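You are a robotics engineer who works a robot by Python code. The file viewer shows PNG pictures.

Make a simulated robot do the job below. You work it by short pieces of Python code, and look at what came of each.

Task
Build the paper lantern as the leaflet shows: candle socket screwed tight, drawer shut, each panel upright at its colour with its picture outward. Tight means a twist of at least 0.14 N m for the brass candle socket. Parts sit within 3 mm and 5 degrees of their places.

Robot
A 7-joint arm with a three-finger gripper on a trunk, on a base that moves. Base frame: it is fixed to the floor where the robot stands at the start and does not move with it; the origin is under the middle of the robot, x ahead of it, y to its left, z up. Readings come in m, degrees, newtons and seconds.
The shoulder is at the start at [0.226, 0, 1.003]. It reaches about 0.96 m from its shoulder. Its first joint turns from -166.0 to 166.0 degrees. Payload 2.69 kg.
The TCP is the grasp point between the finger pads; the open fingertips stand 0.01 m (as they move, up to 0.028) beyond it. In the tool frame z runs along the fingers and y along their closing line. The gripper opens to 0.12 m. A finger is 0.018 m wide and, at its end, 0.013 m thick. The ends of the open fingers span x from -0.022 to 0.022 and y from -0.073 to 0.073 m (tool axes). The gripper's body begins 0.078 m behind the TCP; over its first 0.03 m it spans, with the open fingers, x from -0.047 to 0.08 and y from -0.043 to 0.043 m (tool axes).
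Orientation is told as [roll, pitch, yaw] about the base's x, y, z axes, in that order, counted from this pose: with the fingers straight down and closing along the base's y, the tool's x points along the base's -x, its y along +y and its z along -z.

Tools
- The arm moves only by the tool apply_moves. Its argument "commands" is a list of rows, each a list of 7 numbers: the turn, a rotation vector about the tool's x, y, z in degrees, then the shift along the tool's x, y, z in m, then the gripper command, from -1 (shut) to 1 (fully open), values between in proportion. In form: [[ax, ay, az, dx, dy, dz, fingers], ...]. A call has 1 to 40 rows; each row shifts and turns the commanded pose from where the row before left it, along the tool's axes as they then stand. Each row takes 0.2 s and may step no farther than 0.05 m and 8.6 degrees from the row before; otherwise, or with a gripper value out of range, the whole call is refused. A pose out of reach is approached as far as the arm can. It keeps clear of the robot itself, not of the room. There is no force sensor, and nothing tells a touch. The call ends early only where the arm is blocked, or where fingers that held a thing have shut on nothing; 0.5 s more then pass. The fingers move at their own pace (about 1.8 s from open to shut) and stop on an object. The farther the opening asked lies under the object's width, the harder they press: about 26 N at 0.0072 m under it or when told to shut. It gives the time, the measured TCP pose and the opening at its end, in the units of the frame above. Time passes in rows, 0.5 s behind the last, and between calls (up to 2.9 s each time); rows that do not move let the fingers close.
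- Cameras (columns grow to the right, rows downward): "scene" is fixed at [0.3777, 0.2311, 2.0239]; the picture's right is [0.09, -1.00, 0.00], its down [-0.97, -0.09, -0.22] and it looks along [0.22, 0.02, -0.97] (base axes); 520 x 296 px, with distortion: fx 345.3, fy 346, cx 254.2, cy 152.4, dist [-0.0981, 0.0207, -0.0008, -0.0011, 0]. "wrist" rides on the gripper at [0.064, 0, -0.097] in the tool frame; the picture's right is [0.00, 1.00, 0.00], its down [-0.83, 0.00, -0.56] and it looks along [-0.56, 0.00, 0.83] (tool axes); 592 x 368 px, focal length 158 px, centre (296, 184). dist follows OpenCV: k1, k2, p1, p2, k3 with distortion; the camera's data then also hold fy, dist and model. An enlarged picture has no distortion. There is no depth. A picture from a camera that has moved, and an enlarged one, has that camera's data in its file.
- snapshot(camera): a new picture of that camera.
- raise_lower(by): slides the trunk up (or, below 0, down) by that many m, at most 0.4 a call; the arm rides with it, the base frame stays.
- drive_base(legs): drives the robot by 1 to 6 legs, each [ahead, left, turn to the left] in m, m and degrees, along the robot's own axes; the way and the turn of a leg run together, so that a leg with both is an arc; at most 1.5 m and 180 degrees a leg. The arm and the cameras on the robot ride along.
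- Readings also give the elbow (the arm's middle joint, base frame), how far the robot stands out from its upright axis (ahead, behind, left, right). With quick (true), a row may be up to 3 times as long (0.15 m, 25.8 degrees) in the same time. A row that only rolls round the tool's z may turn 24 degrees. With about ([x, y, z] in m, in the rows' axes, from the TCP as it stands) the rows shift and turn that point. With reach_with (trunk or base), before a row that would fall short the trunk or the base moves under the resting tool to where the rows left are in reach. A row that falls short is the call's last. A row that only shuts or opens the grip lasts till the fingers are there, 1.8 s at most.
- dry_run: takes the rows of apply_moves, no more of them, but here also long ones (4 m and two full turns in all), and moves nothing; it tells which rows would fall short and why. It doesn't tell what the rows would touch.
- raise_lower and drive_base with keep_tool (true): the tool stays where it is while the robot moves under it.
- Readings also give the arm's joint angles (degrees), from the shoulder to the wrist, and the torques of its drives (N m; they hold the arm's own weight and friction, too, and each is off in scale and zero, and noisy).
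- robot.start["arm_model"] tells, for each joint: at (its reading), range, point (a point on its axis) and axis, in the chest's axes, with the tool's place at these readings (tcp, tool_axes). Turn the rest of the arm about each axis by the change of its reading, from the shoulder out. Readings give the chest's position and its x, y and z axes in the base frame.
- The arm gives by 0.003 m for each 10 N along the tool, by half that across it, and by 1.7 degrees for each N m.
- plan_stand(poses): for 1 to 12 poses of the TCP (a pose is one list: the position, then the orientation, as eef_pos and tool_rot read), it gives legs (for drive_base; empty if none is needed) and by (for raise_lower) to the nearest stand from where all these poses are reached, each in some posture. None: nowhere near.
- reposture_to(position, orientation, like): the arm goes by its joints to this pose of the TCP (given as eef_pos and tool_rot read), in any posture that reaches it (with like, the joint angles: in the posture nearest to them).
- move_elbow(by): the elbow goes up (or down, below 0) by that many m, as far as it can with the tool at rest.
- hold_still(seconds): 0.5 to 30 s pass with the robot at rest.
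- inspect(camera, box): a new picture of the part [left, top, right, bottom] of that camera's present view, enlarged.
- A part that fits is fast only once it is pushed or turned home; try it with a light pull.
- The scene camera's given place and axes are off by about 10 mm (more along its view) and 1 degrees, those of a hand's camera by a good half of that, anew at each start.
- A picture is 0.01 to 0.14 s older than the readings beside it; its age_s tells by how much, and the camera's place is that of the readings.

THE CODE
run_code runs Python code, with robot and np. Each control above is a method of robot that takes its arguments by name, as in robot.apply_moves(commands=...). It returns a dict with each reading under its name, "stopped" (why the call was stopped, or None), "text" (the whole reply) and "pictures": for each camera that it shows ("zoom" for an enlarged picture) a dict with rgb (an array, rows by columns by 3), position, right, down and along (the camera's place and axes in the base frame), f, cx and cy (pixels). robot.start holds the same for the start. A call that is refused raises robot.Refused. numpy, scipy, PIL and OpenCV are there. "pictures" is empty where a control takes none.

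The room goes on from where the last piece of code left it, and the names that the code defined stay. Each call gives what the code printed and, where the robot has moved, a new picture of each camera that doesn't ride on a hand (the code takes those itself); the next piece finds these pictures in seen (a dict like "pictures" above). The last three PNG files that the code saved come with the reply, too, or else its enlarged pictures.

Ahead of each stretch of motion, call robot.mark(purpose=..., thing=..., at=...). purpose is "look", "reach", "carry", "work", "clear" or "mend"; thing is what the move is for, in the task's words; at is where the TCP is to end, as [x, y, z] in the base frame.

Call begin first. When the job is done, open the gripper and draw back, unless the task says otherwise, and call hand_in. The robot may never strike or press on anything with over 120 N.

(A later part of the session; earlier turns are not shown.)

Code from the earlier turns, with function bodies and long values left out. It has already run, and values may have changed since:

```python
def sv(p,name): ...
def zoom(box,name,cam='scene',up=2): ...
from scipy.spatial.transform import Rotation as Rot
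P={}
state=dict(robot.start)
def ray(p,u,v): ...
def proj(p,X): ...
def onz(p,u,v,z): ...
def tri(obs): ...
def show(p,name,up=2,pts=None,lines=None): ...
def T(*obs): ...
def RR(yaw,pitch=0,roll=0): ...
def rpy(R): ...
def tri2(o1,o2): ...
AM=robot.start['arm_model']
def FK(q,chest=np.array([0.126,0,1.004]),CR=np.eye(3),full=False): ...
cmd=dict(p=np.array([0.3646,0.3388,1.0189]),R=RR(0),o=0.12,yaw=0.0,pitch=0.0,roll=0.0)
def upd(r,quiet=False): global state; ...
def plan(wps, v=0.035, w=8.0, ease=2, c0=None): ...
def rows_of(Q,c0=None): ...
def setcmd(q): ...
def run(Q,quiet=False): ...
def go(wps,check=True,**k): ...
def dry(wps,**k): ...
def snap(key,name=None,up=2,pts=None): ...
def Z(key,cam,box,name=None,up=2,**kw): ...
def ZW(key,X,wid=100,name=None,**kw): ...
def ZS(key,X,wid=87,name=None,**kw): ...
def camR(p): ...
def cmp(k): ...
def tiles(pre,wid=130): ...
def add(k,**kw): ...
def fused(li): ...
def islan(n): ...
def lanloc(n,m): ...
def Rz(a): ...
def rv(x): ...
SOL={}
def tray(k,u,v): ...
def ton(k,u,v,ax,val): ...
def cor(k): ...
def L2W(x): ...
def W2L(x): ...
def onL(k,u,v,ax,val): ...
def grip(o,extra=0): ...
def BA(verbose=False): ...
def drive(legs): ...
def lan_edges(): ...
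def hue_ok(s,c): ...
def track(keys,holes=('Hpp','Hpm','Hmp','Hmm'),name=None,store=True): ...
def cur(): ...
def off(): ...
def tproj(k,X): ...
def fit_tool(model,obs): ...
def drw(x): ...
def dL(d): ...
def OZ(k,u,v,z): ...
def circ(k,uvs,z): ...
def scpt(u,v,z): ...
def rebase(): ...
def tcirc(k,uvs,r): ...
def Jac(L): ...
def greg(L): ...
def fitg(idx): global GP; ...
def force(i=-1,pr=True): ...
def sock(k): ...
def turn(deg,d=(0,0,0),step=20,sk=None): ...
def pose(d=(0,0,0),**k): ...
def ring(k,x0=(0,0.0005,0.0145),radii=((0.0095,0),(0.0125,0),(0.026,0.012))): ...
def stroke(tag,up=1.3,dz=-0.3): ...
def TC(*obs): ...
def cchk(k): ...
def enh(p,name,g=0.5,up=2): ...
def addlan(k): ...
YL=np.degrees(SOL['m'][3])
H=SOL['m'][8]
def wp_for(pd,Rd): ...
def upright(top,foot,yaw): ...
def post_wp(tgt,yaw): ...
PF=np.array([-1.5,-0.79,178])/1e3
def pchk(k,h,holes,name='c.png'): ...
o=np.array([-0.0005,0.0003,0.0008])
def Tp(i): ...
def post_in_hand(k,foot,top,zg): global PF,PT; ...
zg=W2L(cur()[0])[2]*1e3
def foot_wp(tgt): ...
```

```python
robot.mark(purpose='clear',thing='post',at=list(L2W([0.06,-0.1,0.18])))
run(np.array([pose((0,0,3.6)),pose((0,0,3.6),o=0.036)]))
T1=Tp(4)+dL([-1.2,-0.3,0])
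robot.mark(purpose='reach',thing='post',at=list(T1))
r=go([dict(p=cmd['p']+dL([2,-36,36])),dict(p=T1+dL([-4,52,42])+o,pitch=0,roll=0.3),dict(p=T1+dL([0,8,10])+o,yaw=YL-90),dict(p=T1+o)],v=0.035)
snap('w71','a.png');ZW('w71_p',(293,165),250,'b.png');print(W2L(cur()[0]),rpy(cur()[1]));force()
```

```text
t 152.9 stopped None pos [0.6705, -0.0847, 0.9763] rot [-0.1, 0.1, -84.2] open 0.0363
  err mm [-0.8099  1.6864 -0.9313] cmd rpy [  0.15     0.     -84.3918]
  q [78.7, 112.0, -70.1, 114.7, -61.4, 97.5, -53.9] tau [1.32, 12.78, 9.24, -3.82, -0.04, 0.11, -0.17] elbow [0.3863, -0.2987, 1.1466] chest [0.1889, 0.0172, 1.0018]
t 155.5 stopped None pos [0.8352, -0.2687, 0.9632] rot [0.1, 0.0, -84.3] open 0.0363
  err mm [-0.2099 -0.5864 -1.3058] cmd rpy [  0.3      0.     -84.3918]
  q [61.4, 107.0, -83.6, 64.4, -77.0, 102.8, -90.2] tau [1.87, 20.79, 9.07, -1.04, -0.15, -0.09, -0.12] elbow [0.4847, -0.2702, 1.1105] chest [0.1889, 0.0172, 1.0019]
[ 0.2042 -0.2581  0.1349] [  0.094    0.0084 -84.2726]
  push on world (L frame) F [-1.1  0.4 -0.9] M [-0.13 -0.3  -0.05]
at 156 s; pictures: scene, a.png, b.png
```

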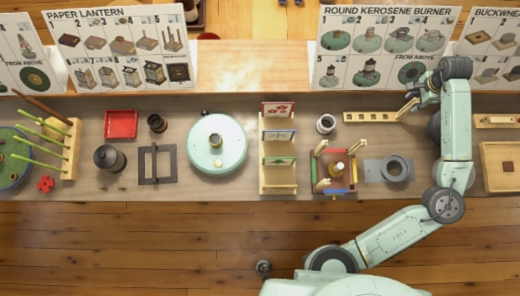

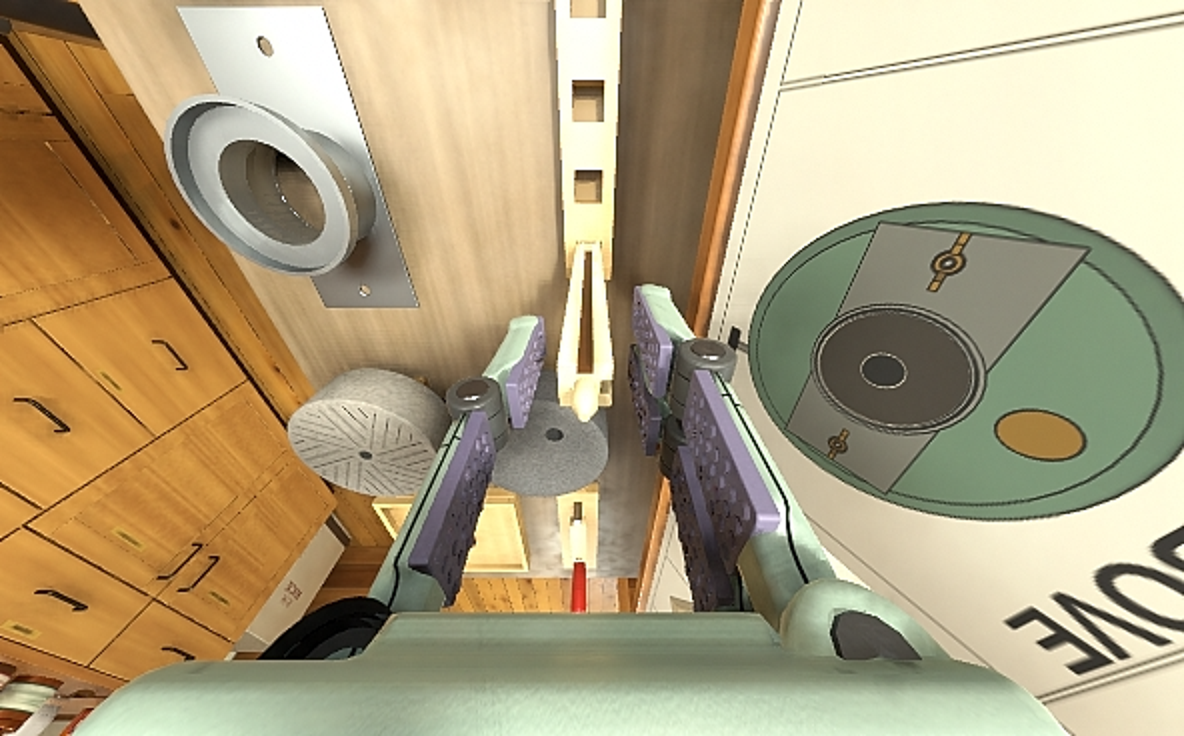

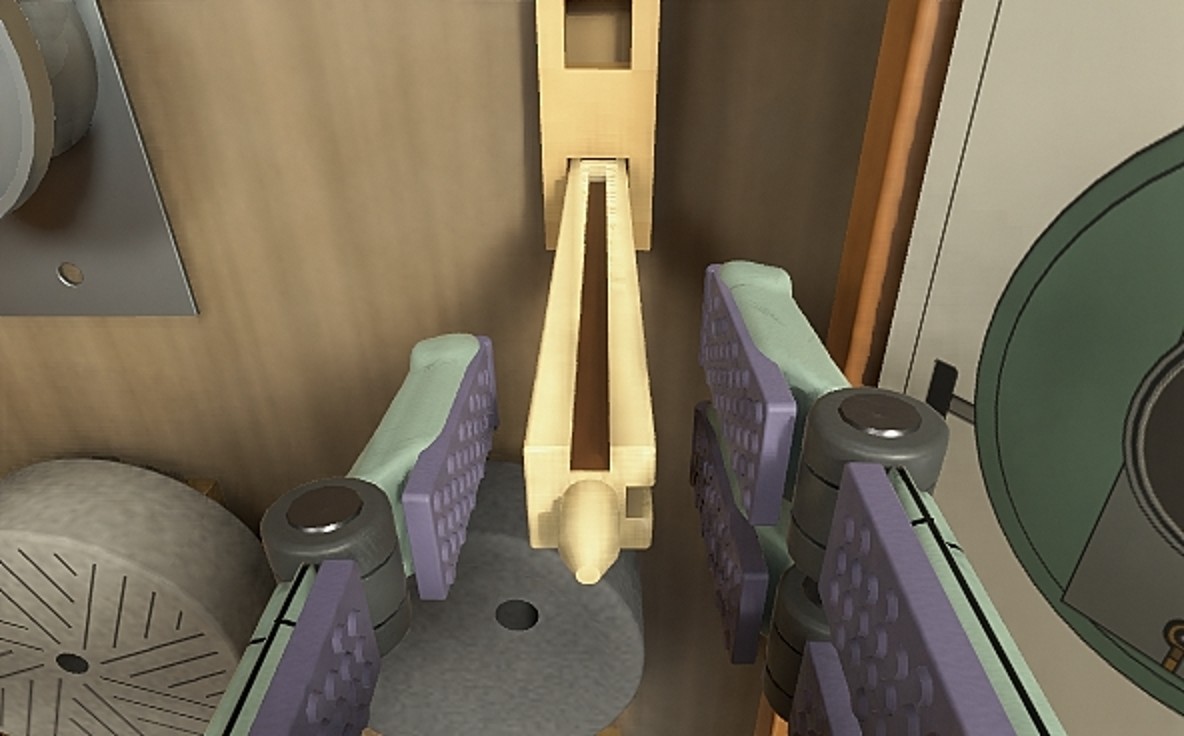

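```python
ring_=TC(('w71',265,185),('w61',332,324),('w62',295,313));print(ring_);assert ring_[0][2]<22
run(np.array([pose((0,0,0),o=0.006)]));zg=(W2L(cur()[0])[2]*1e3+134.9)/2;print(zg)
robot.mark(purpose='carry',thing='post',at=list(L2W([-H,-H,0.15])))
r=go([dict(p=cmd['p']+[0,0,0.033]),dict(p=L2W([0.18,-0.238,0.208])+o),dict(p=L2W([-0.042,-0.078,0.21])+o),dict(p=L2W([-H,-H-0.0005,0.184])+o,roll=0.3)],v=0.035)
snap('w72','b.png');ZW('w72_p',(293,165),250,'a.png');ZW('w72_b',L2W([0,0,0]),330);track(['w72_b'],holes=());ZW('w72_h',(295.5,120),60,'c.png')
```

```text
(array([   0.6308, -212.2501,    4.5804]), array([3.24, 1.37, 4.51]))
t 156.5 stopped None pos [0.8352, -0.2686, 0.9631] rot [0.1, 0.0, -84.3] open 0.0182
  err mm [-0.2099 -0.4864 -1.4058] cmd rpy [  0.3      0.     -84.3918]
  q [61.4, 107.1, -83.6, 64.4, -77.1, 102.7, -90.2] tau [1.47, 20.68, 9.25, -1.18, -0.09, 0.0, -0.16] elbow [0.4847, -0.2702, 1.1105] chest [0.1889, 0.0172, 1.0019]
134.86084933222713
t 159.8 stopped None pos [0.5537, -0.0979, 1.0127] rot [0.2, 0.0, -84.3] open 0.0182
  err mm [ 1.1475 -0.4834 -0.9267] cmd rpy [  0.3      0.     -84.3918]
  q [96.6, 110.6, -53.9, 127.9, -50.9, 102.5, -53.0] tau [1.61, 9.85, 7.48, -5.03, -0.04, 0.12, -0.23] elbow [0.2784, -0.3146, 1.1489] chest [0.1887, 0.0165, 1.0017]
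track n 171 med px 0.11902274798398071 d mm [-0.0863 -0.1407  0.3616] deg [0.0031 0.0024 0.0245] | TCP in L [-59.2558 -61.5041 184.8424] rpy [  0.1797  -0.0019 -84.2776]
at 160 s; pictures: scene, b.png, a.png, c.png
```

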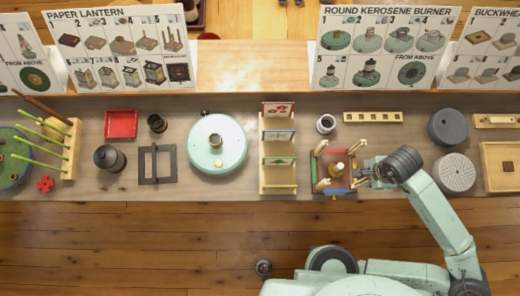

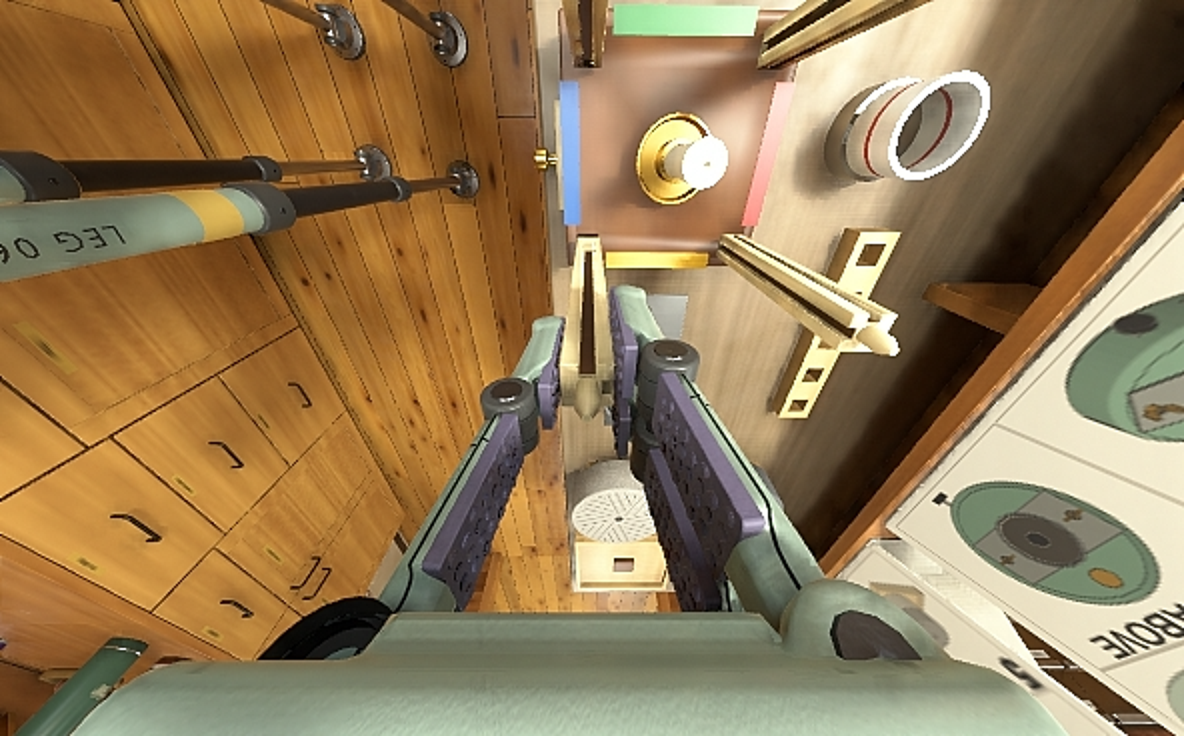

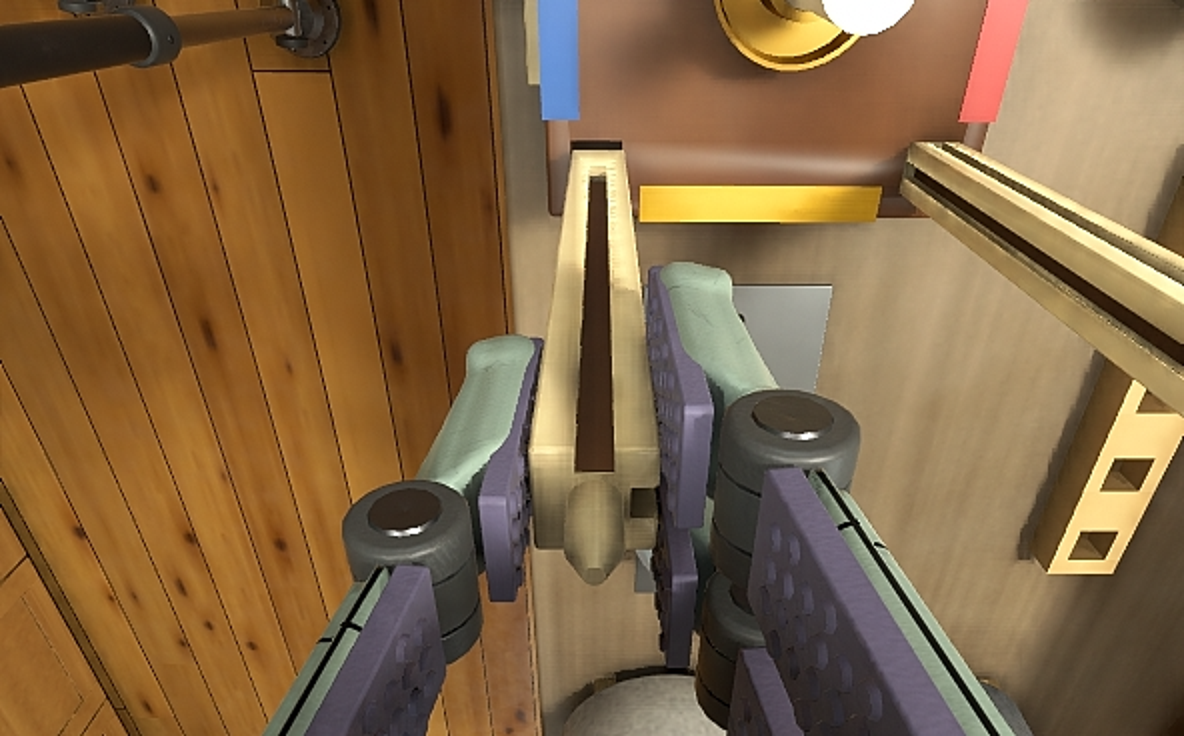

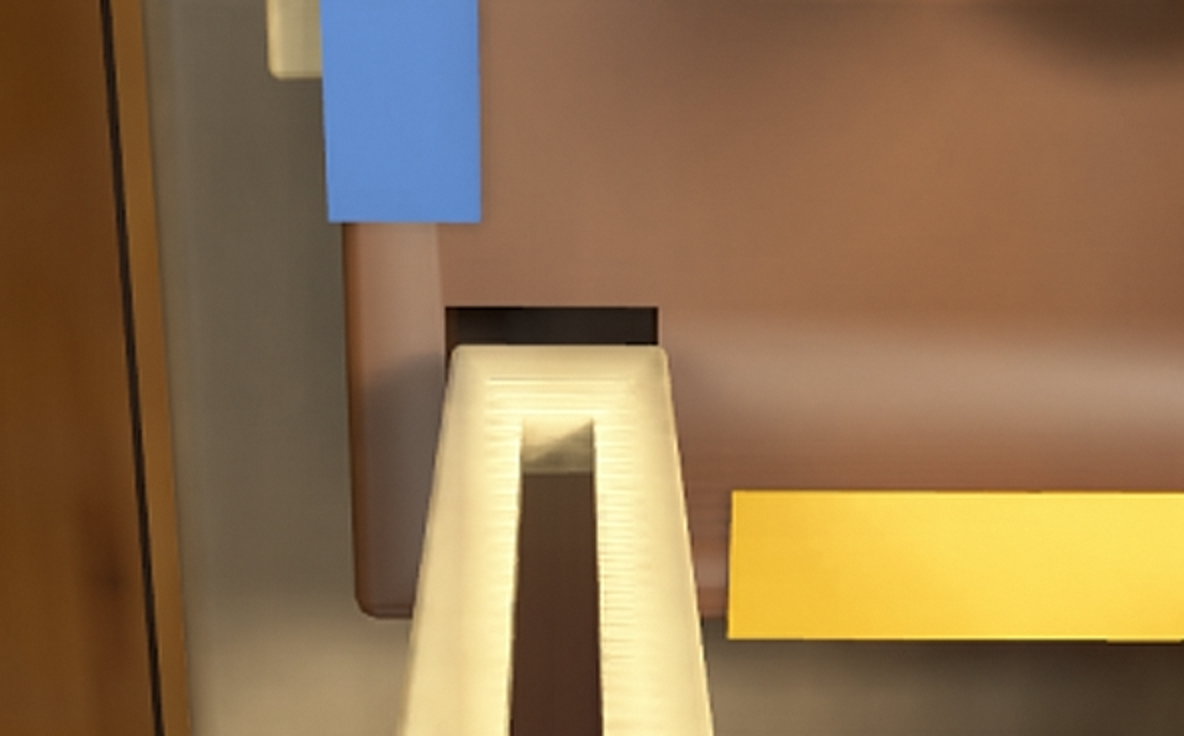

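```python
post_in_hand('w72',[(452,345),(667,346)],[(530,447),(662,448)],zg)
print('hole',[onL('w72_h',*c,2,0)*1e3 for c in [(445,306),(658,308)]])
r=go([foot_wp([-60.05,-60.0,4.5]),foot_wp([-60.05,-60.0,1.0])],v=0.004,ease=0)
pchk('w73',0,())
```

```text
PF [  0.7307  -0.7183 176.9608] PT [  0.6083   0.6436 -12.4392] foot [-59.4204 -60.7796   7.8801] top [-58.6524 -60.8942 197.2835]
hole [array([-69.3234, -50.7505,   0.    ]), array([-51.0086, -50.8374,   0.    ])]
t 160.6 stopped None pos [0.5527, -0.0982, 1.0057] rot [0.1, 0.0, -84.3] open 0.0182
  err mm [ 0.8503 -1.4977 -1.0466] cmd rpy [  0.3      0.     -84.3918]
  q [96.6, 110.2, -54.5, 129.0, -51.5, 101.8, -52.6] tau [1.04, 10.46, 7.42, -4.74, -0.09, -0.09, -0.13] elbow [0.28, -0.3129, 1.1469] chest [0.1887, 0.0164, 1.0017]
  push on world (L frame) F [ 1.6  0.8 -0.2] M [-0.1   0.37 -0.04]
track n 165 med px 0.10425662282607735 d mm [0.7509 0.2932 0.285 ] deg [ 0.0058 -0.0093  0.0068] | TCP in L [-59.8257 -60.2614 177.2497] rpy [  0.1242  -0.0442 -84.2389]
foot [-60.1619 -59.668    0.2872] top [-59.2107 -59.6418 189.6897]
at 161 s; pictures: scene, c.png
```

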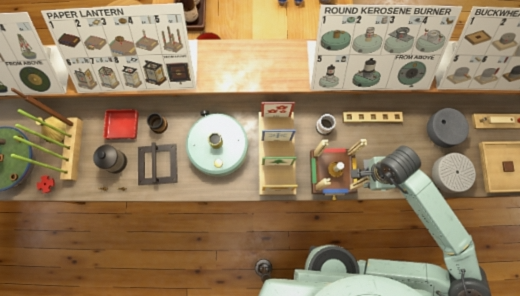

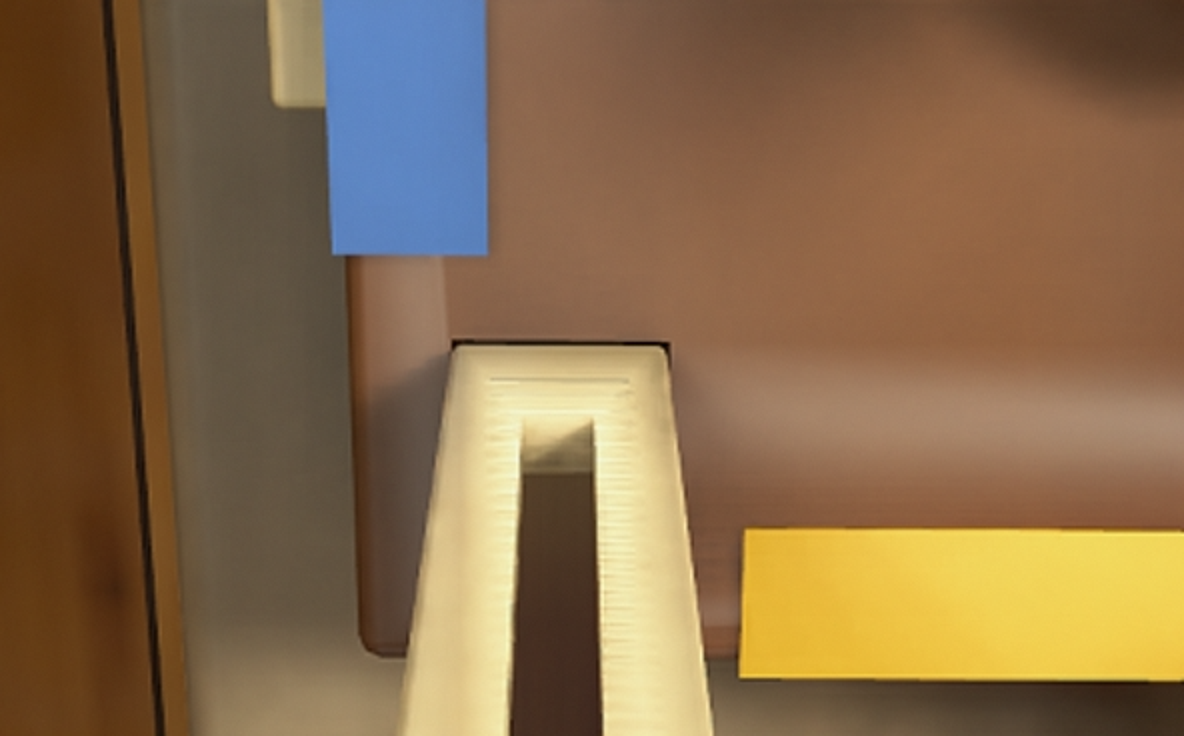

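```python
robot.mark(purpose='work',thing='post',at=list(L2W([-H,-H,0.148])))
r=go([dict(p=cmd['p']+dL([0,-0.1,-6]))],v=0.003,ease=0)
if force()[2]>-5:
    r=go([dict(p=cmd['p']+dL([-0.6,-0.1,-22]),roll=0.45),dict(p=cmd['p']+dL([-0.6,-0.1,-26.8]))],v=0.006,ease=1);pchk('w74',0,())
show(P['w62_y'],'a.png');show(P['w62_g'],'b.png')
```

```text
t 161.5 stopped None pos [0.5527, -0.097, 0.9995] rot [0.1, -0.1, -84.3] open 0.0182
  err mm [ 0.8405 -0.1982 -1.2466] cmd rpy [  0.3      0.     -84.3918]
  q [96.6, 109.9, -55.1, 129.7, -52.1, 101.3, -52.3] tau [1.85, 9.6, 7.18, -4.45, -0.14, -0.07, -0.21] elbow [0.2782, -0.3158, 1.1419] chest [0.1887, 0.0165, 1.0017]
  push on world (L frame) F [-0.6 -1.1 -2.1] M [ 0.29 -0.15  0.04]
t 163.1 stopped None pos [0.5513, -0.0966, 0.9781] rot [0.4, -0.2, -84.3] open 0.0182
  err mm [0.0279 0.36   4.1534] cmd rpy [  0.45     0.     -84.3918]
  q [96.9, 108.1, -57.4, 132.7, -54.6, 99.4, -51.5] tau [1.11, 8.78, 4.24, -2.28, 0.17, 0.11, -0.2] elbow [0.2791, -0.3204, 1.1302] chest [0.1883, 0.0165, 1.0019]
  push on world (L frame) F [  0.9  -0.2 -11.8] M [0.23 0.51 0.03]
track n 158 med px 0.09760072384472229 d mm [ 0.2648  0.3617 -0.1322] deg [0.0083 0.0029 0.0238] | TCP in L [-61.0691 -58.7082 148.7751] rpy [  0.4023  -0.1932 -84.2339]
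foot [-60.5451 -58.5727 -28.1879] top [-60.5146 -58.0564 161.2164]
at 163 s; pictures: scene, c.png, a.png, b.png
```

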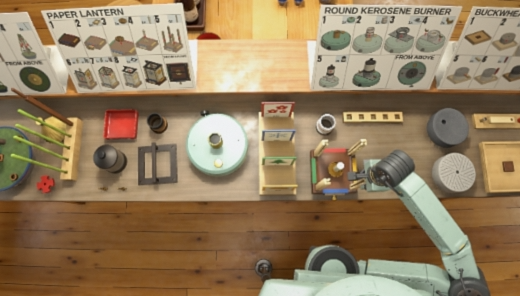

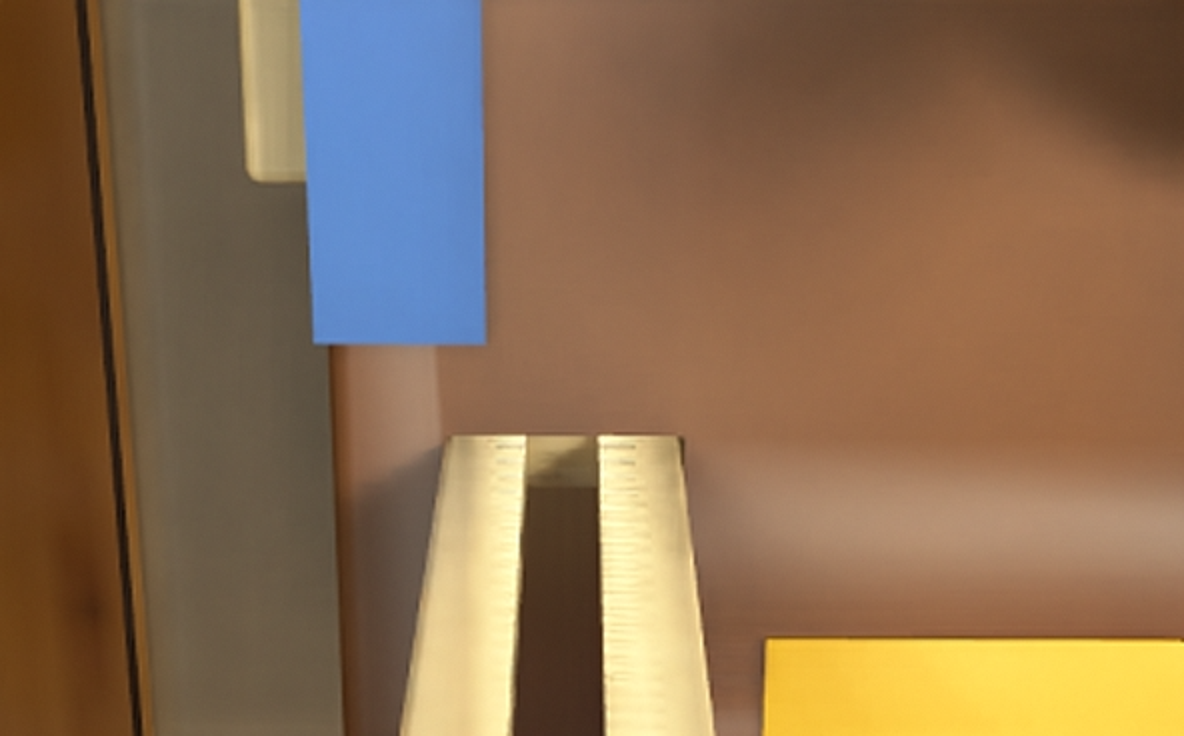

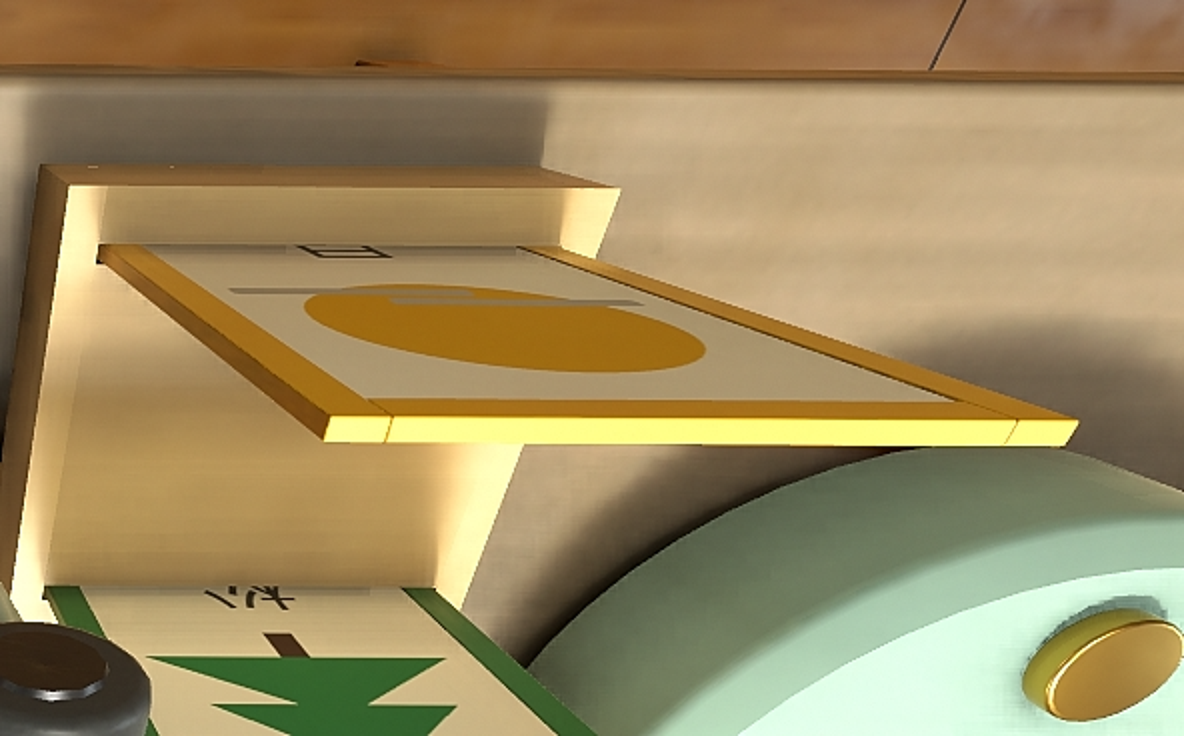

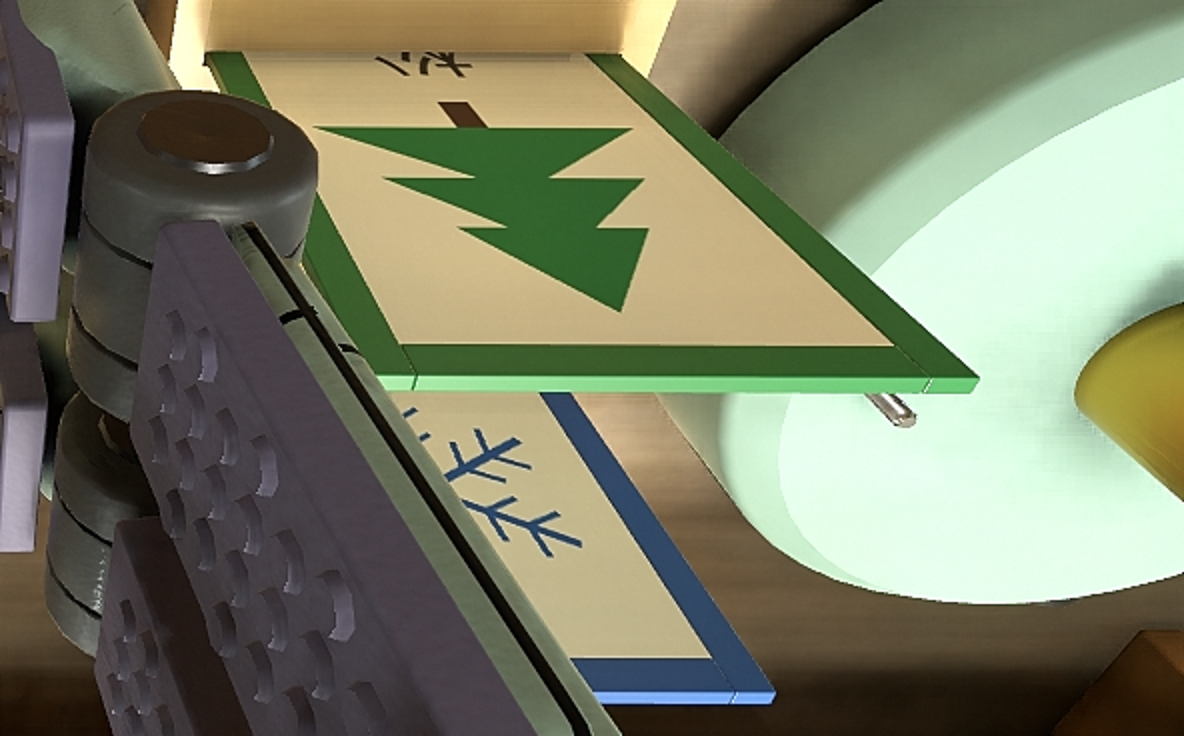

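```python
show(P['w52_g'],'a.png');show(P['w52_bl'],'b.png');show(P['s1_pan'],'c.png')
```

```text
at 163 s; pictures: a.png, b.png, c.png
```

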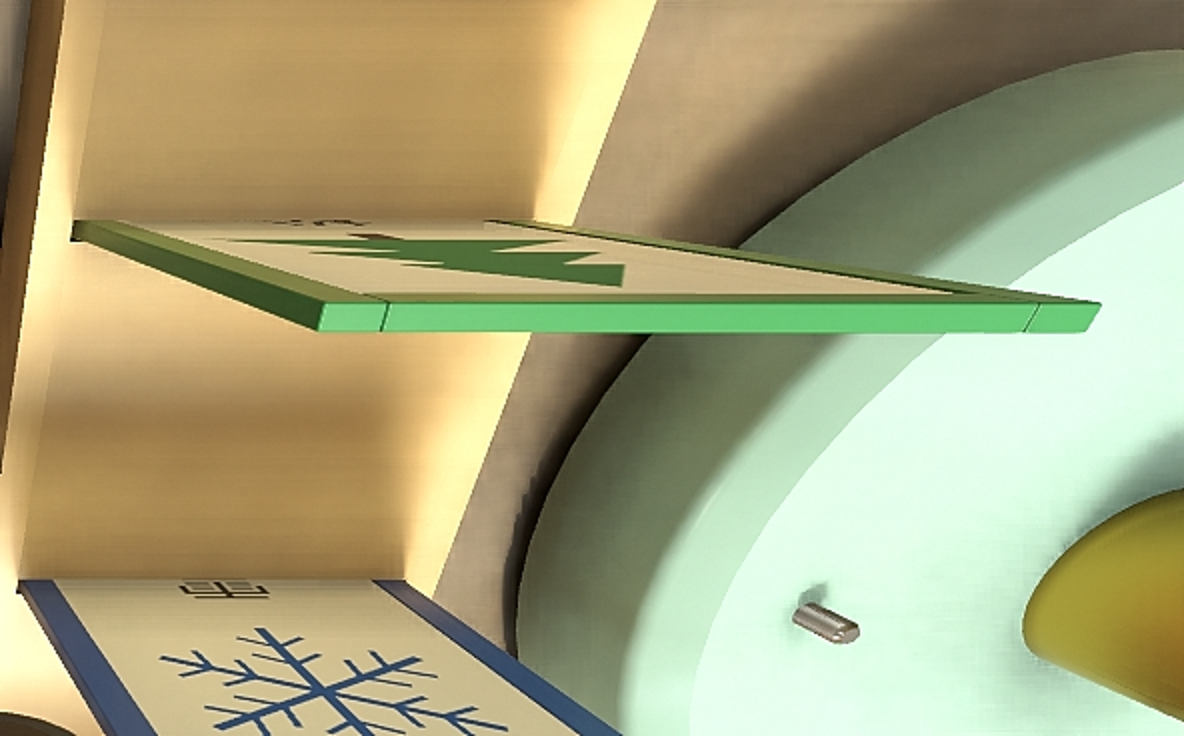

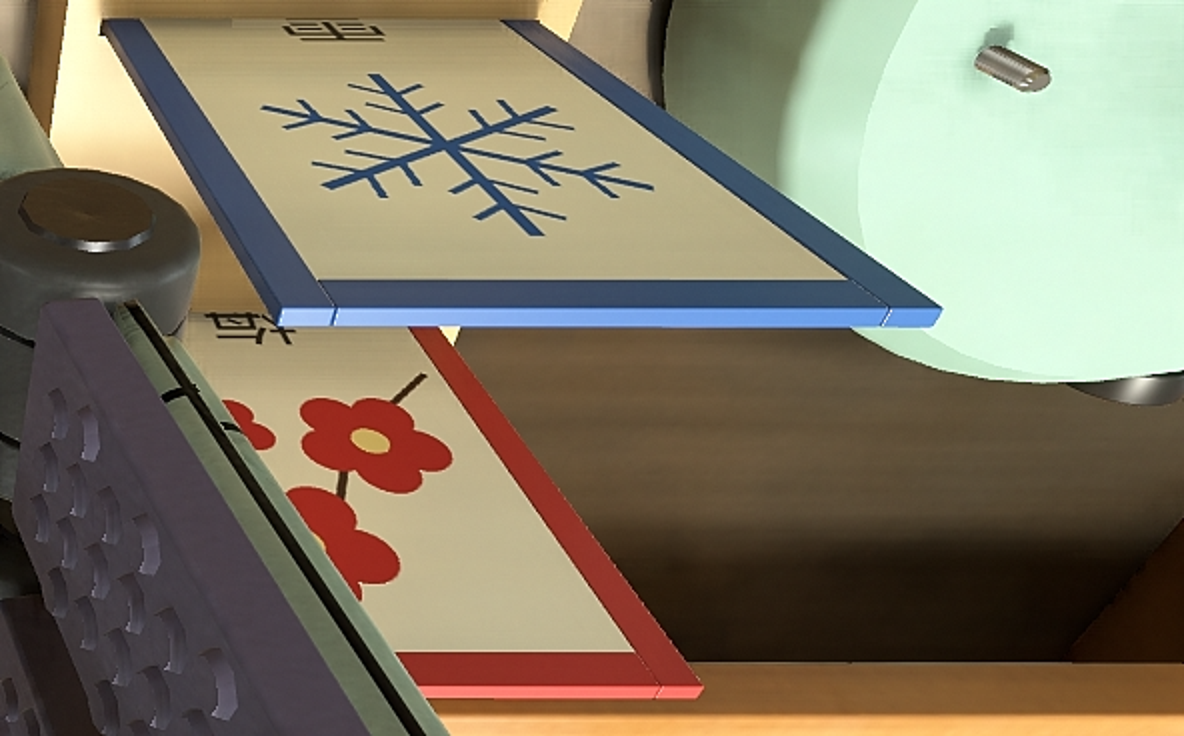

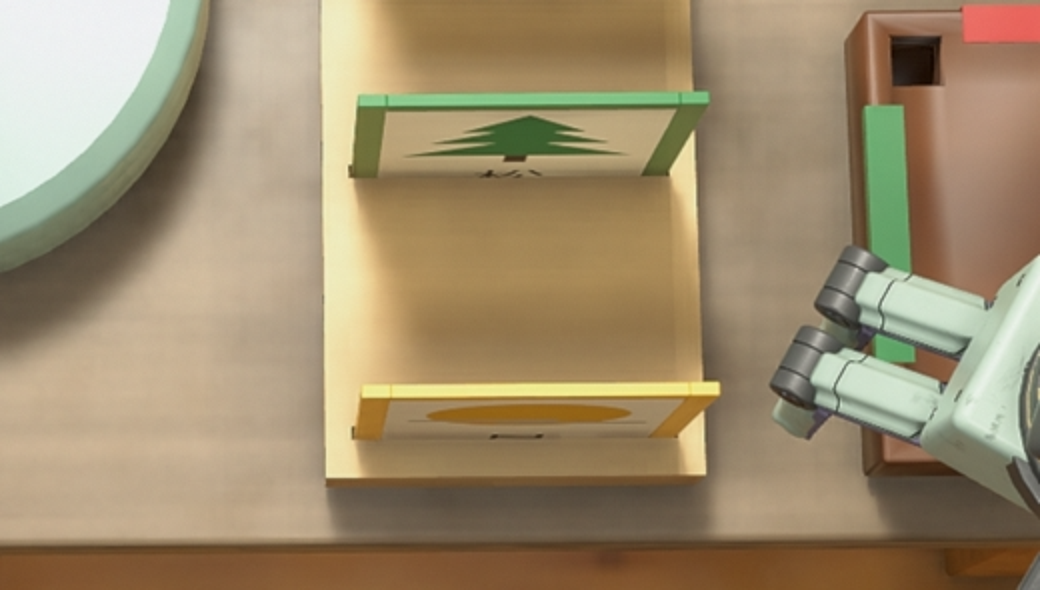

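```python
add('w62_y',yelR=(329,415),yelL=(1079,420),yelRb=(324,442),yelLb=(1064,446),prR=(69,185),prL=(621,188))
add('w24_y',yelR=(64,281),yelRb=(63,319),yelL=(1106,547),prR=(285,23),prL=(1056,241))
add('s1_pan',yelL=(361,398),yelR=(720,395),yelLb=(361,385),yelRb=(719,382),grnL=(357,108),grnR=(709,104),prL=(326,479),prR=(706,475))
add('w62_g',grnL=(980,378),bluL=(776,692))
add('w52_g',grnR=(324,302),grnRb=(318,331),grnL=(1102,303))
add('w24_g',grnR=(275,163),grnL=(803,268),bluL=(704,536),redL=(632,730))
add('w52_bl',bluR=(283,308),bluL=(942,309),redL=(704,686))
for k,hs in (('w52_b',('Hpm','Hmp','Hmm')),('w62_b',('Hpm','Hmm'))): track([k],holes=hs);addlan(k)
BA()
for n in 'yelR yelL yelRb yelLb grnR grnL bluR bluL redR redL prR prL'.split(): print(n,W2L(SOL['pts'][n])*1e3)
zr=W2L(SOL['pts']['prR'])[2]
print('slot',onL('w62_y',99,244,2,zr)*1e3,onL('w62_y',96,263,2,zr)*1e3,onL('w62_y',560,247,2,zr)*1e3)
print('groove',[ton('w72_p',*c,2,-0.0124)*1e3 for c in [(530,447),(576,447),(614,447),(662,447),(577,471),(613,471),(631,488),(631,517),(534,548)]])
```

```text
track n 244 med px 0.10223825766256087 d mm [ 0.3585  0.5838 -0.0235] deg [ 0.006  -0.0108  0.068 ] | TCP in L [ 59.191   61.4946 188.006 ] rpy [0.0037 0.096  5.519 ]
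track n 142 med px 0.11274091660314743 d mm [ 0.3534  0.667  -0.3481] deg [ 0.0106 -0.0015  0.0473] | TCP in L [-60.5895  60.849  185.8668] rpy [-0.04    0.0858  5.7795]
rms px 0.46280004756744164 bad [('w3_pl', 'plN', array([-3.1, -1.1])), ('w3_pl', 'plF', array([-2.6, -0.8])), ('w3_pl', 'plH', array([-2.9, -0.6])), ('s1_pan', 'grnL', array([ 1.5, -1.1]))]
he mm [ 0.3062  2.0835 -0.2012] +- [0.2047 0.1796 0.3041] deg [-0.0044 -0.0265  0.0438] +- [0.0295 0.0373 0.0368]
lantern [ 0.6069 -0.0316  0.8289] +- [0.1657 0.1633 0.3679] 5.623387701506337 [78.8929 66.1451 44.1599  0.9052 60.0561  8.931   9.1609]
view 78 [ 0.2522  0.6565 -0.1051] [ 0.0002 -0.0062  0.0102]
view 91 [ 0.1629  0.5176 -0.1121] [ 0.0027 -0.0037  0.0089]
yelR [-69.1617 146.3107 116.9187]
yelL [-69.3734 255.3437 116.6861]
yelRb [-65.5006 146.4279 117.3162]
yelLb [-65.3609 255.7724 116.7506]
grnR [ 20.9134 146.6488 117.3765]
grnL [ 20.9023 254.9674 117.4687]
bluR [111.2562 146.6687 117.7456]
bluL [111.5381 255.0249 117.4068]
redR [206.2405 146.7392 116.9599]
redL [205.9359 255.2223 117.6953]
prR [-80.1848 136.2271 -13.174 ]
prL [-80.4028 264.729  -13.0661]
slot [-67.3384 145.3493 -13.174 ] [-63.0321 145.3568 -13.174 ] [-67.2459 255.6697 -13.174 ]
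groove [array([  9.596 ,  -8.1718, -12.4   ]), array([  9.6147,  -1.9968, -12.4   ]), array([  9.6302,   3.1044, -12.4   ]), array([  9.6497,   9.548 , -12.4   ]), array([  5.6947,  -1.9355, -12.4   ]), array([  5.7096,   3.002 , -12.4   ]), array([  2.8358,   5.5328, -12.4   ]), array([ -2.2925,   5.6431, -12.4   ]), array([ -8.1372,  -8.5316, -12.4   ])]
at 163 s; pictures: none, as the robot has not moved
```

```python
YL=np.degrees(SOL['m'][3])
robot.mark(purpose='clear',thing='post',at=list(L2W([-0.06,-0.03,0.2])))
run(np.array([pose((0.3,-0.8,3.8)),pose((0.3,-0.8,3.8),o=0.036)]))
o=np.array([-0.0003,0.0,0.0009])
TY=L2W([-0.0673,0.2009,0.1285])
robot.mark(purpose='reach',thing='yellow panel',at=list(TY))
r=go([dict(p=cmd['p']+dL([0,25,48])),dict(p=L2W([-0.062,0.075,0.212]),roll=0),dict(p=TY+dL([0,-10,35])+o,yaw=YL-90,o=0.022),dict(p=TY+o)],v=0.035)
snap('w75','a.png');ZW('w75_p',(293,165),250,'b.png');print(W2L(cur()[0]),rpy(cur()[1]));force()
ZS('s75_base',L2W([0,0,0.08]),100,'c.png')
dry([dict(p=cmd['p']+[0,0,0.045]),dict(p=L2W([-0.055,0.185,0.30]),yaw=YL-55),dict(p=L2W([-0.04,0.12,0.358]),yaw=YL-35),dict(p=L2W([0,-0.06,0.355]),yaw=YL),dict(p=L2W([0,-0.06,0.17]))])
```

```text
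t 164.0 stopped None pos [0.5529, -0.0975, 0.9772] rot [0.4, -0.1, -84.3] open 0.0365
  err mm [ 1.2509  0.2267 -0.5466] cmd rpy [  0.45     0.     -84.3918]
  q [96.9, 108.0, -57.4, 132.5, -54.7, 99.5, -51.7] tau [1.53, 10.76, 7.45, -4.42, -0.12, 0.01, -0.17] elbow [0.277, -0.3196, 1.1327] chest [0.1887, 0.0165, 1.0016]
t 166.8 stopped None pos [0.5212, 0.1628, 0.9567] rot [-0.1, 0.0, -84.4] open 0.0221
  err mm [ 1.2749  1.1    -1.5532] cmd rpy [  0.       0.     -84.3766]
  q [44.6, 109.8, -59.4, 136.4, -54.3, 94.9, 3.4] tau [1.97, 9.25, 7.52, -4.46, -0.13, -0.05, -0.2] elbow [0.551, -0.1961, 1.1447] chest [0.1887, 0.0164, 1.0016]
[-0.0668  0.2017  0.1276] [ -0.0617   0.0022 -84.4241]
  push on world (L frame) F [-0.  -1.7 -0.6] M [0.44 0.06 0.03]
22 would fall short: row 10, 13, 14, 15 (row 10: joint 2, 6 at its end (1 is at the shoulder); short by 0.034 m and 7.0 degrees; another posture of the arm reaches the last pose; with reach_with the robot looks for a place from which the rows are in reach)
at 167 s; pictures: scene, a.png, b.png, c.png
```

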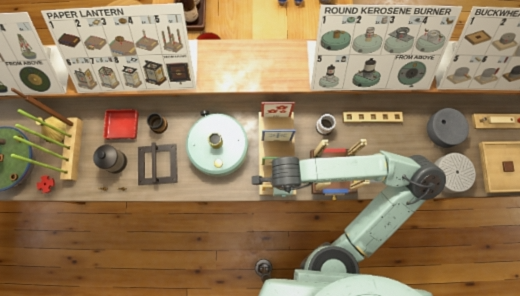

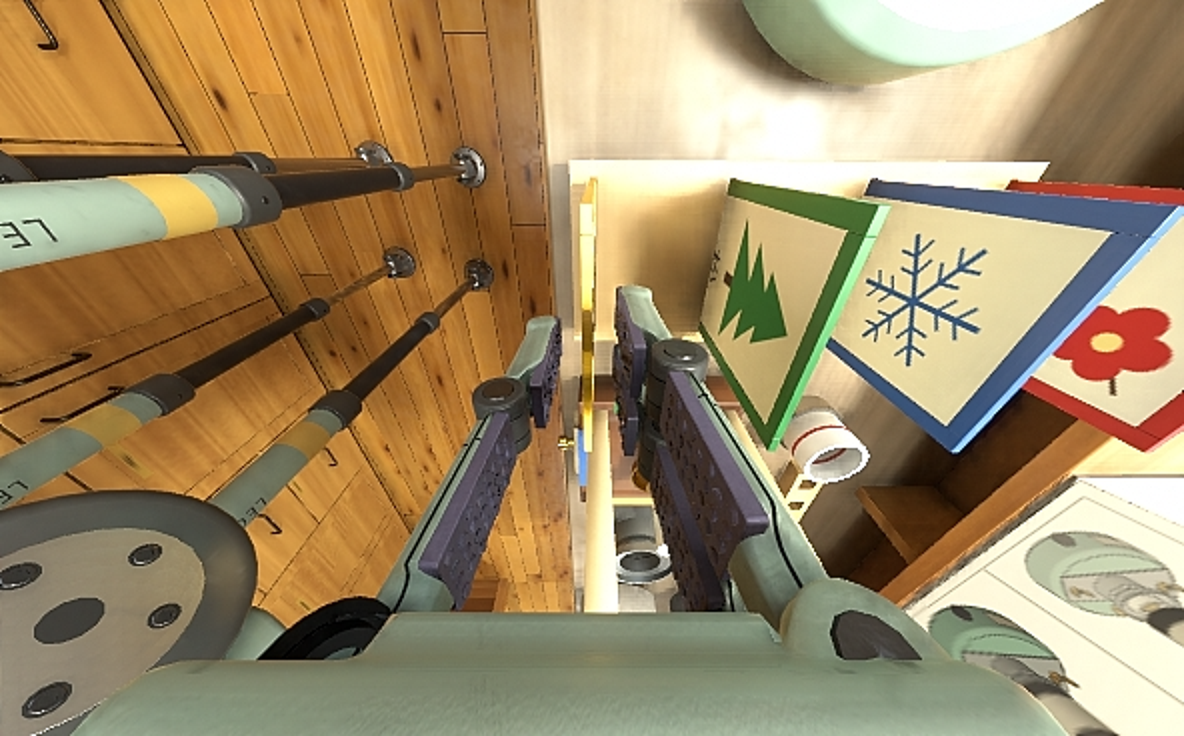

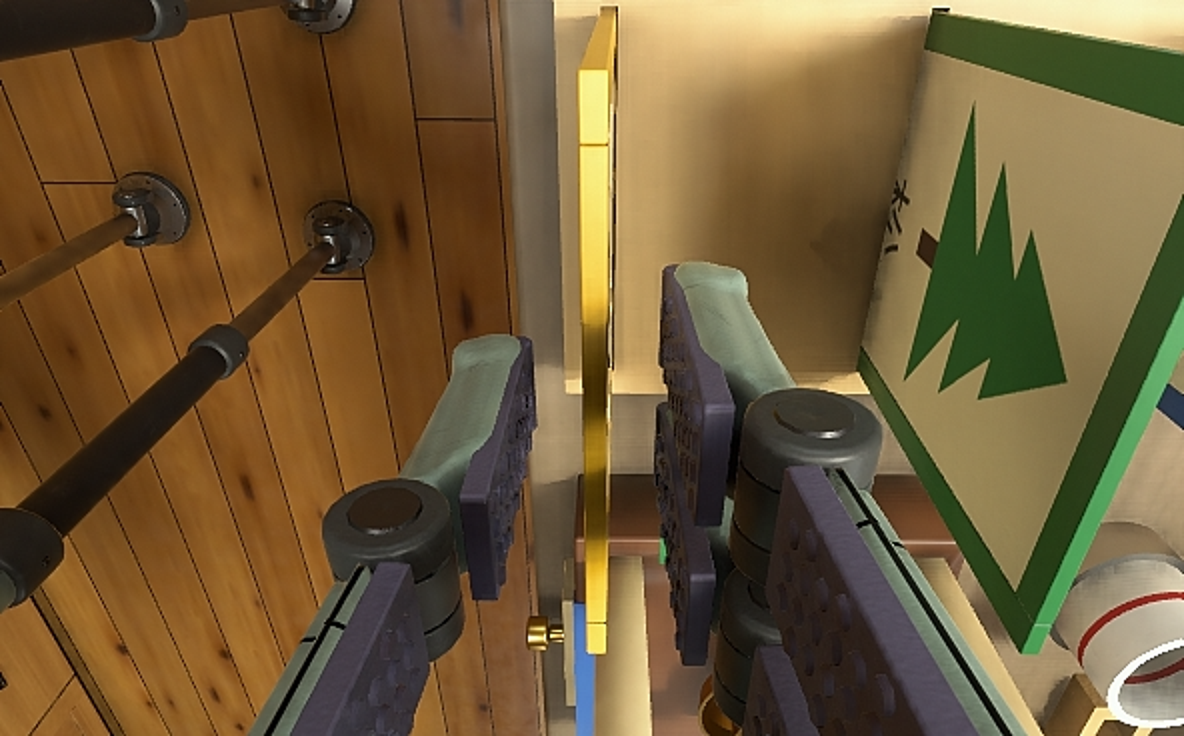

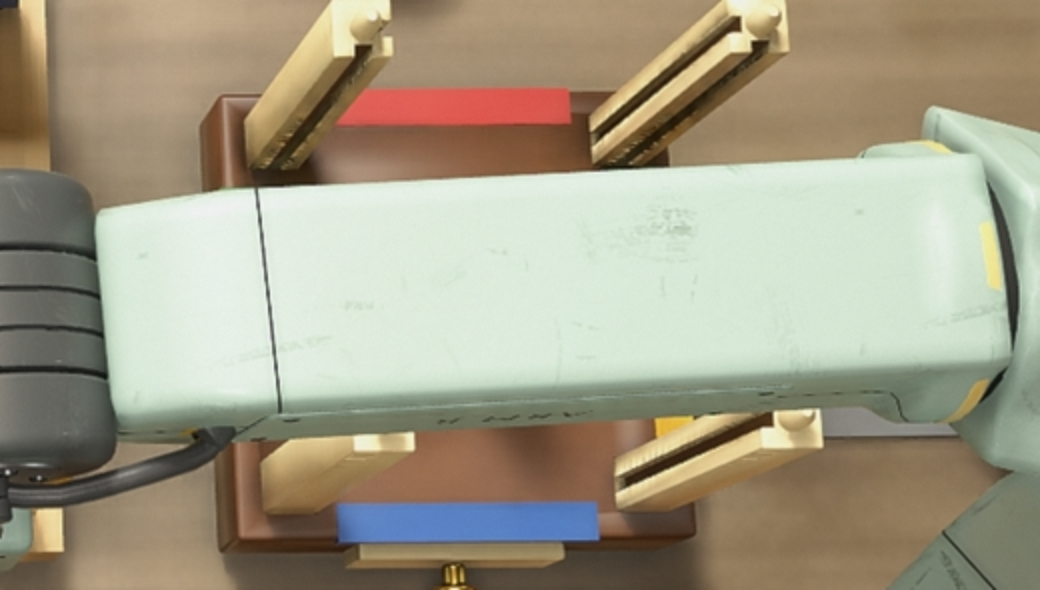

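```python
from scipy.optimize import minimize
RG=np.array(AM['range']);CH=np.array(state['chest position']);CA=np.array(state['chest axes']).T;print(state['trunk travel left (down, up)'])
def maxz(xy,yaw,pitch=0,up=0.033,margin=0.0,q0=None):
    Rd=RR(yaw,pitch);X=L2W([*xy,0]);ch=CH+[0,0,up]
    def con(q):
        p,R=FK(q*50,ch,CA);return np.r_[p[:2]-X[:2],Rot.from_matrix(R@Rd.T).as_rotvec()*0.3]
    q=np.array([70,120,-50,110,-45,110,(45-180-yaw+180)%360-180.]) if q0 is None else np.array(q0)
    s=minimize(lambda q:-FK(q*50,ch,CA)[0][2],q/50,constraints=dict(type='eq',fun=con),bounds=(RG+[margin,-margin])/50,method='SLSQP',options=dict(maxiter=100))
    return round((-s.fun-SOL['m'][2])*1e3,1),np.round(s.x*50),s.success
for xy,yaw in (((0,-0.06),YL),((-0.06,0),YL-90),((0,0.06),YL-180),((0.06,0),YL-270),((-0.04,0.12),YL-40),((0.1,0.13),YL-180)):
    print(xy,maxz(xy,yaw),maxz(xy,yaw,margin=2)[0])
```

```text
[-0.579, 0.034]
(0, -0.06) (np.float64(364.3), array([  84.,  124.,  -52.,   99.,  -46.,  115., -148.]), True) 342.4
(-0.06, 0) (np.float64(371.5), array([ 87., 124., -41., 108., -37., 115., -46.]), True) 349.7
(0, 0.06) (np.float64(367.1), array([ 67., 124., -48., 103., -43., 115.,  55.]), True) 345.2
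(0.06, 0) (np.float64(360.6), array([ 67., 124., -57.,  93., -50., 115., 131.]), True) 338.6
(-0.04, 0.12) (np.float64(370.5), array([ 59., 124., -42., 107., -38., 115., -70.]), True) 348.7
(0.1, 0.13) (np.float64(357.2), array([ 43., 124., -61.,  88., -53., 115.,  56.]), True) 335.2
at 167 s; pictures: none, as the robot has not moved
```

```python
print([ton('w75_p',*c,2,0.0107)*1e3 for c in [(580,70),(608,70),(587,653),(607,653)]])
r=go([dict(p=cmd['p']+dL([-0.2,-0.7,-19]))],v=0.01,ease=0)
snap('w76');ZW('w76_p',(293,165),250,'a.png');ZW('w76_g',(470,155),240)
grip(0.0);snap('w77');ZW('w77_p',(293,165),250,'b.png');zg=W2L(cur()[0])[2]*1e3;print(W2L(cur()[0]),rpy(cur()[1]));force()
robot.mark(purpose='carry',thing='yellow panel',at=list(L2W([0,-H,0.15])))
z0=state['chest position'][2];r=robot.raise_lower(by=0.033);cmd['p']=cmd['p']+[0,0,0.033];upd(r);print(r['trunk travel left (down, up)']);force()
WY=[dict(p=cmd['p']+[0,0,0.02]),dict(p=L2W([-0.04,0.185,0.28]),yaw=YL-35),dict(p=L2W([-0.003,0.10,0.334]),yaw=YL-2),dict(p=L2W([0,-0.05,0.334]),yaw=YL),dict(p=L2W([0,-0.06,0.32]))]
dry(WY+[dict(p=L2W([0,-0.06,0.15]))])
```

```text
[array([52.2635, -1.4329, 10.7   ]), array([52.2745,  2.1588, 10.7   ]), array([-56.6571,  -1.754 ,  10.7   ]), array([-56.6446,   2.4302,  10.7   ])]
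t 167.7 stopped None pos [0.5213, 0.1604, 0.9392] rot [-0.1, 0.1, -84.4] open 0.0221
  err mm [ 1.5053 -0.5837 -0.0532] cmd rpy [  0.       0.     -84.3766]
  q [44.9, 108.7, -61.8, 138.2, -56.6, 93.3, 3.6] tau [1.95, 9.75, 7.7, -4.22, -0.12, 0.06, -0.19] elbow [0.5472, -0.1978, 1.1357] chest [0.1887, 0.0165, 1.0017]
t 168.6 stopped None pos [0.5214, 0.1604, 0.9392] rot [-0.1, 0.1, -84.4] open 0.0041
  err mm [ 1.6053 -0.5837 -0.0532] cmd rpy [  0.       0.     -84.3766]
  q [44.9, 108.7, -61.8, 138.2, -56.7, 93.3, 3.6] tau [1.41, 10.17, 7.54, -4.01, -0.06, -0.03, -0.15] elbow [0.5472, -0.1978, 1.1357] chest [0.1887, 0.0165, 1.0017]
[-0.0665  0.2     0.1098] [ -0.0928   0.0786 -84.4269]
  push on world (L frame) F [-0.8  0.4 -0.1] M [-0.11 -0.06 -0.02]
t 169.6 stopped None pos [0.5208, 0.1597, 0.9706] rot [-0.1, 0.1, -84.4] open 0.0041
  err mm [ 1.0053 -1.2837 -1.6532] cmd rpy [  0.       0.     -84.3766]
  q [44.8, 108.6, -61.9, 138.3, -56.8, 93.3, 3.6] tau [1.75, 10.34, 7.7, -4.5, -0.04, 0.1, -0.22] elbow [0.5504, -0.198, 1.1658] chest [0.19, 0.0165, 1.0365]
[-0.612, 0.001]
  push on world (L frame) F [ 0.1 -0.4  1.5] M [-0.04  0.15  0.05]
24 would fall short: row 17, 18 (row 17: the arm would meet the robot's body; short by 0.034 m and 0.0 degrees; another posture of the arm reaches the last pose; with reach_with the robot looks for a place from which the rows are in reach)
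at 170 s; pictures: scene, a.png, b.png
```

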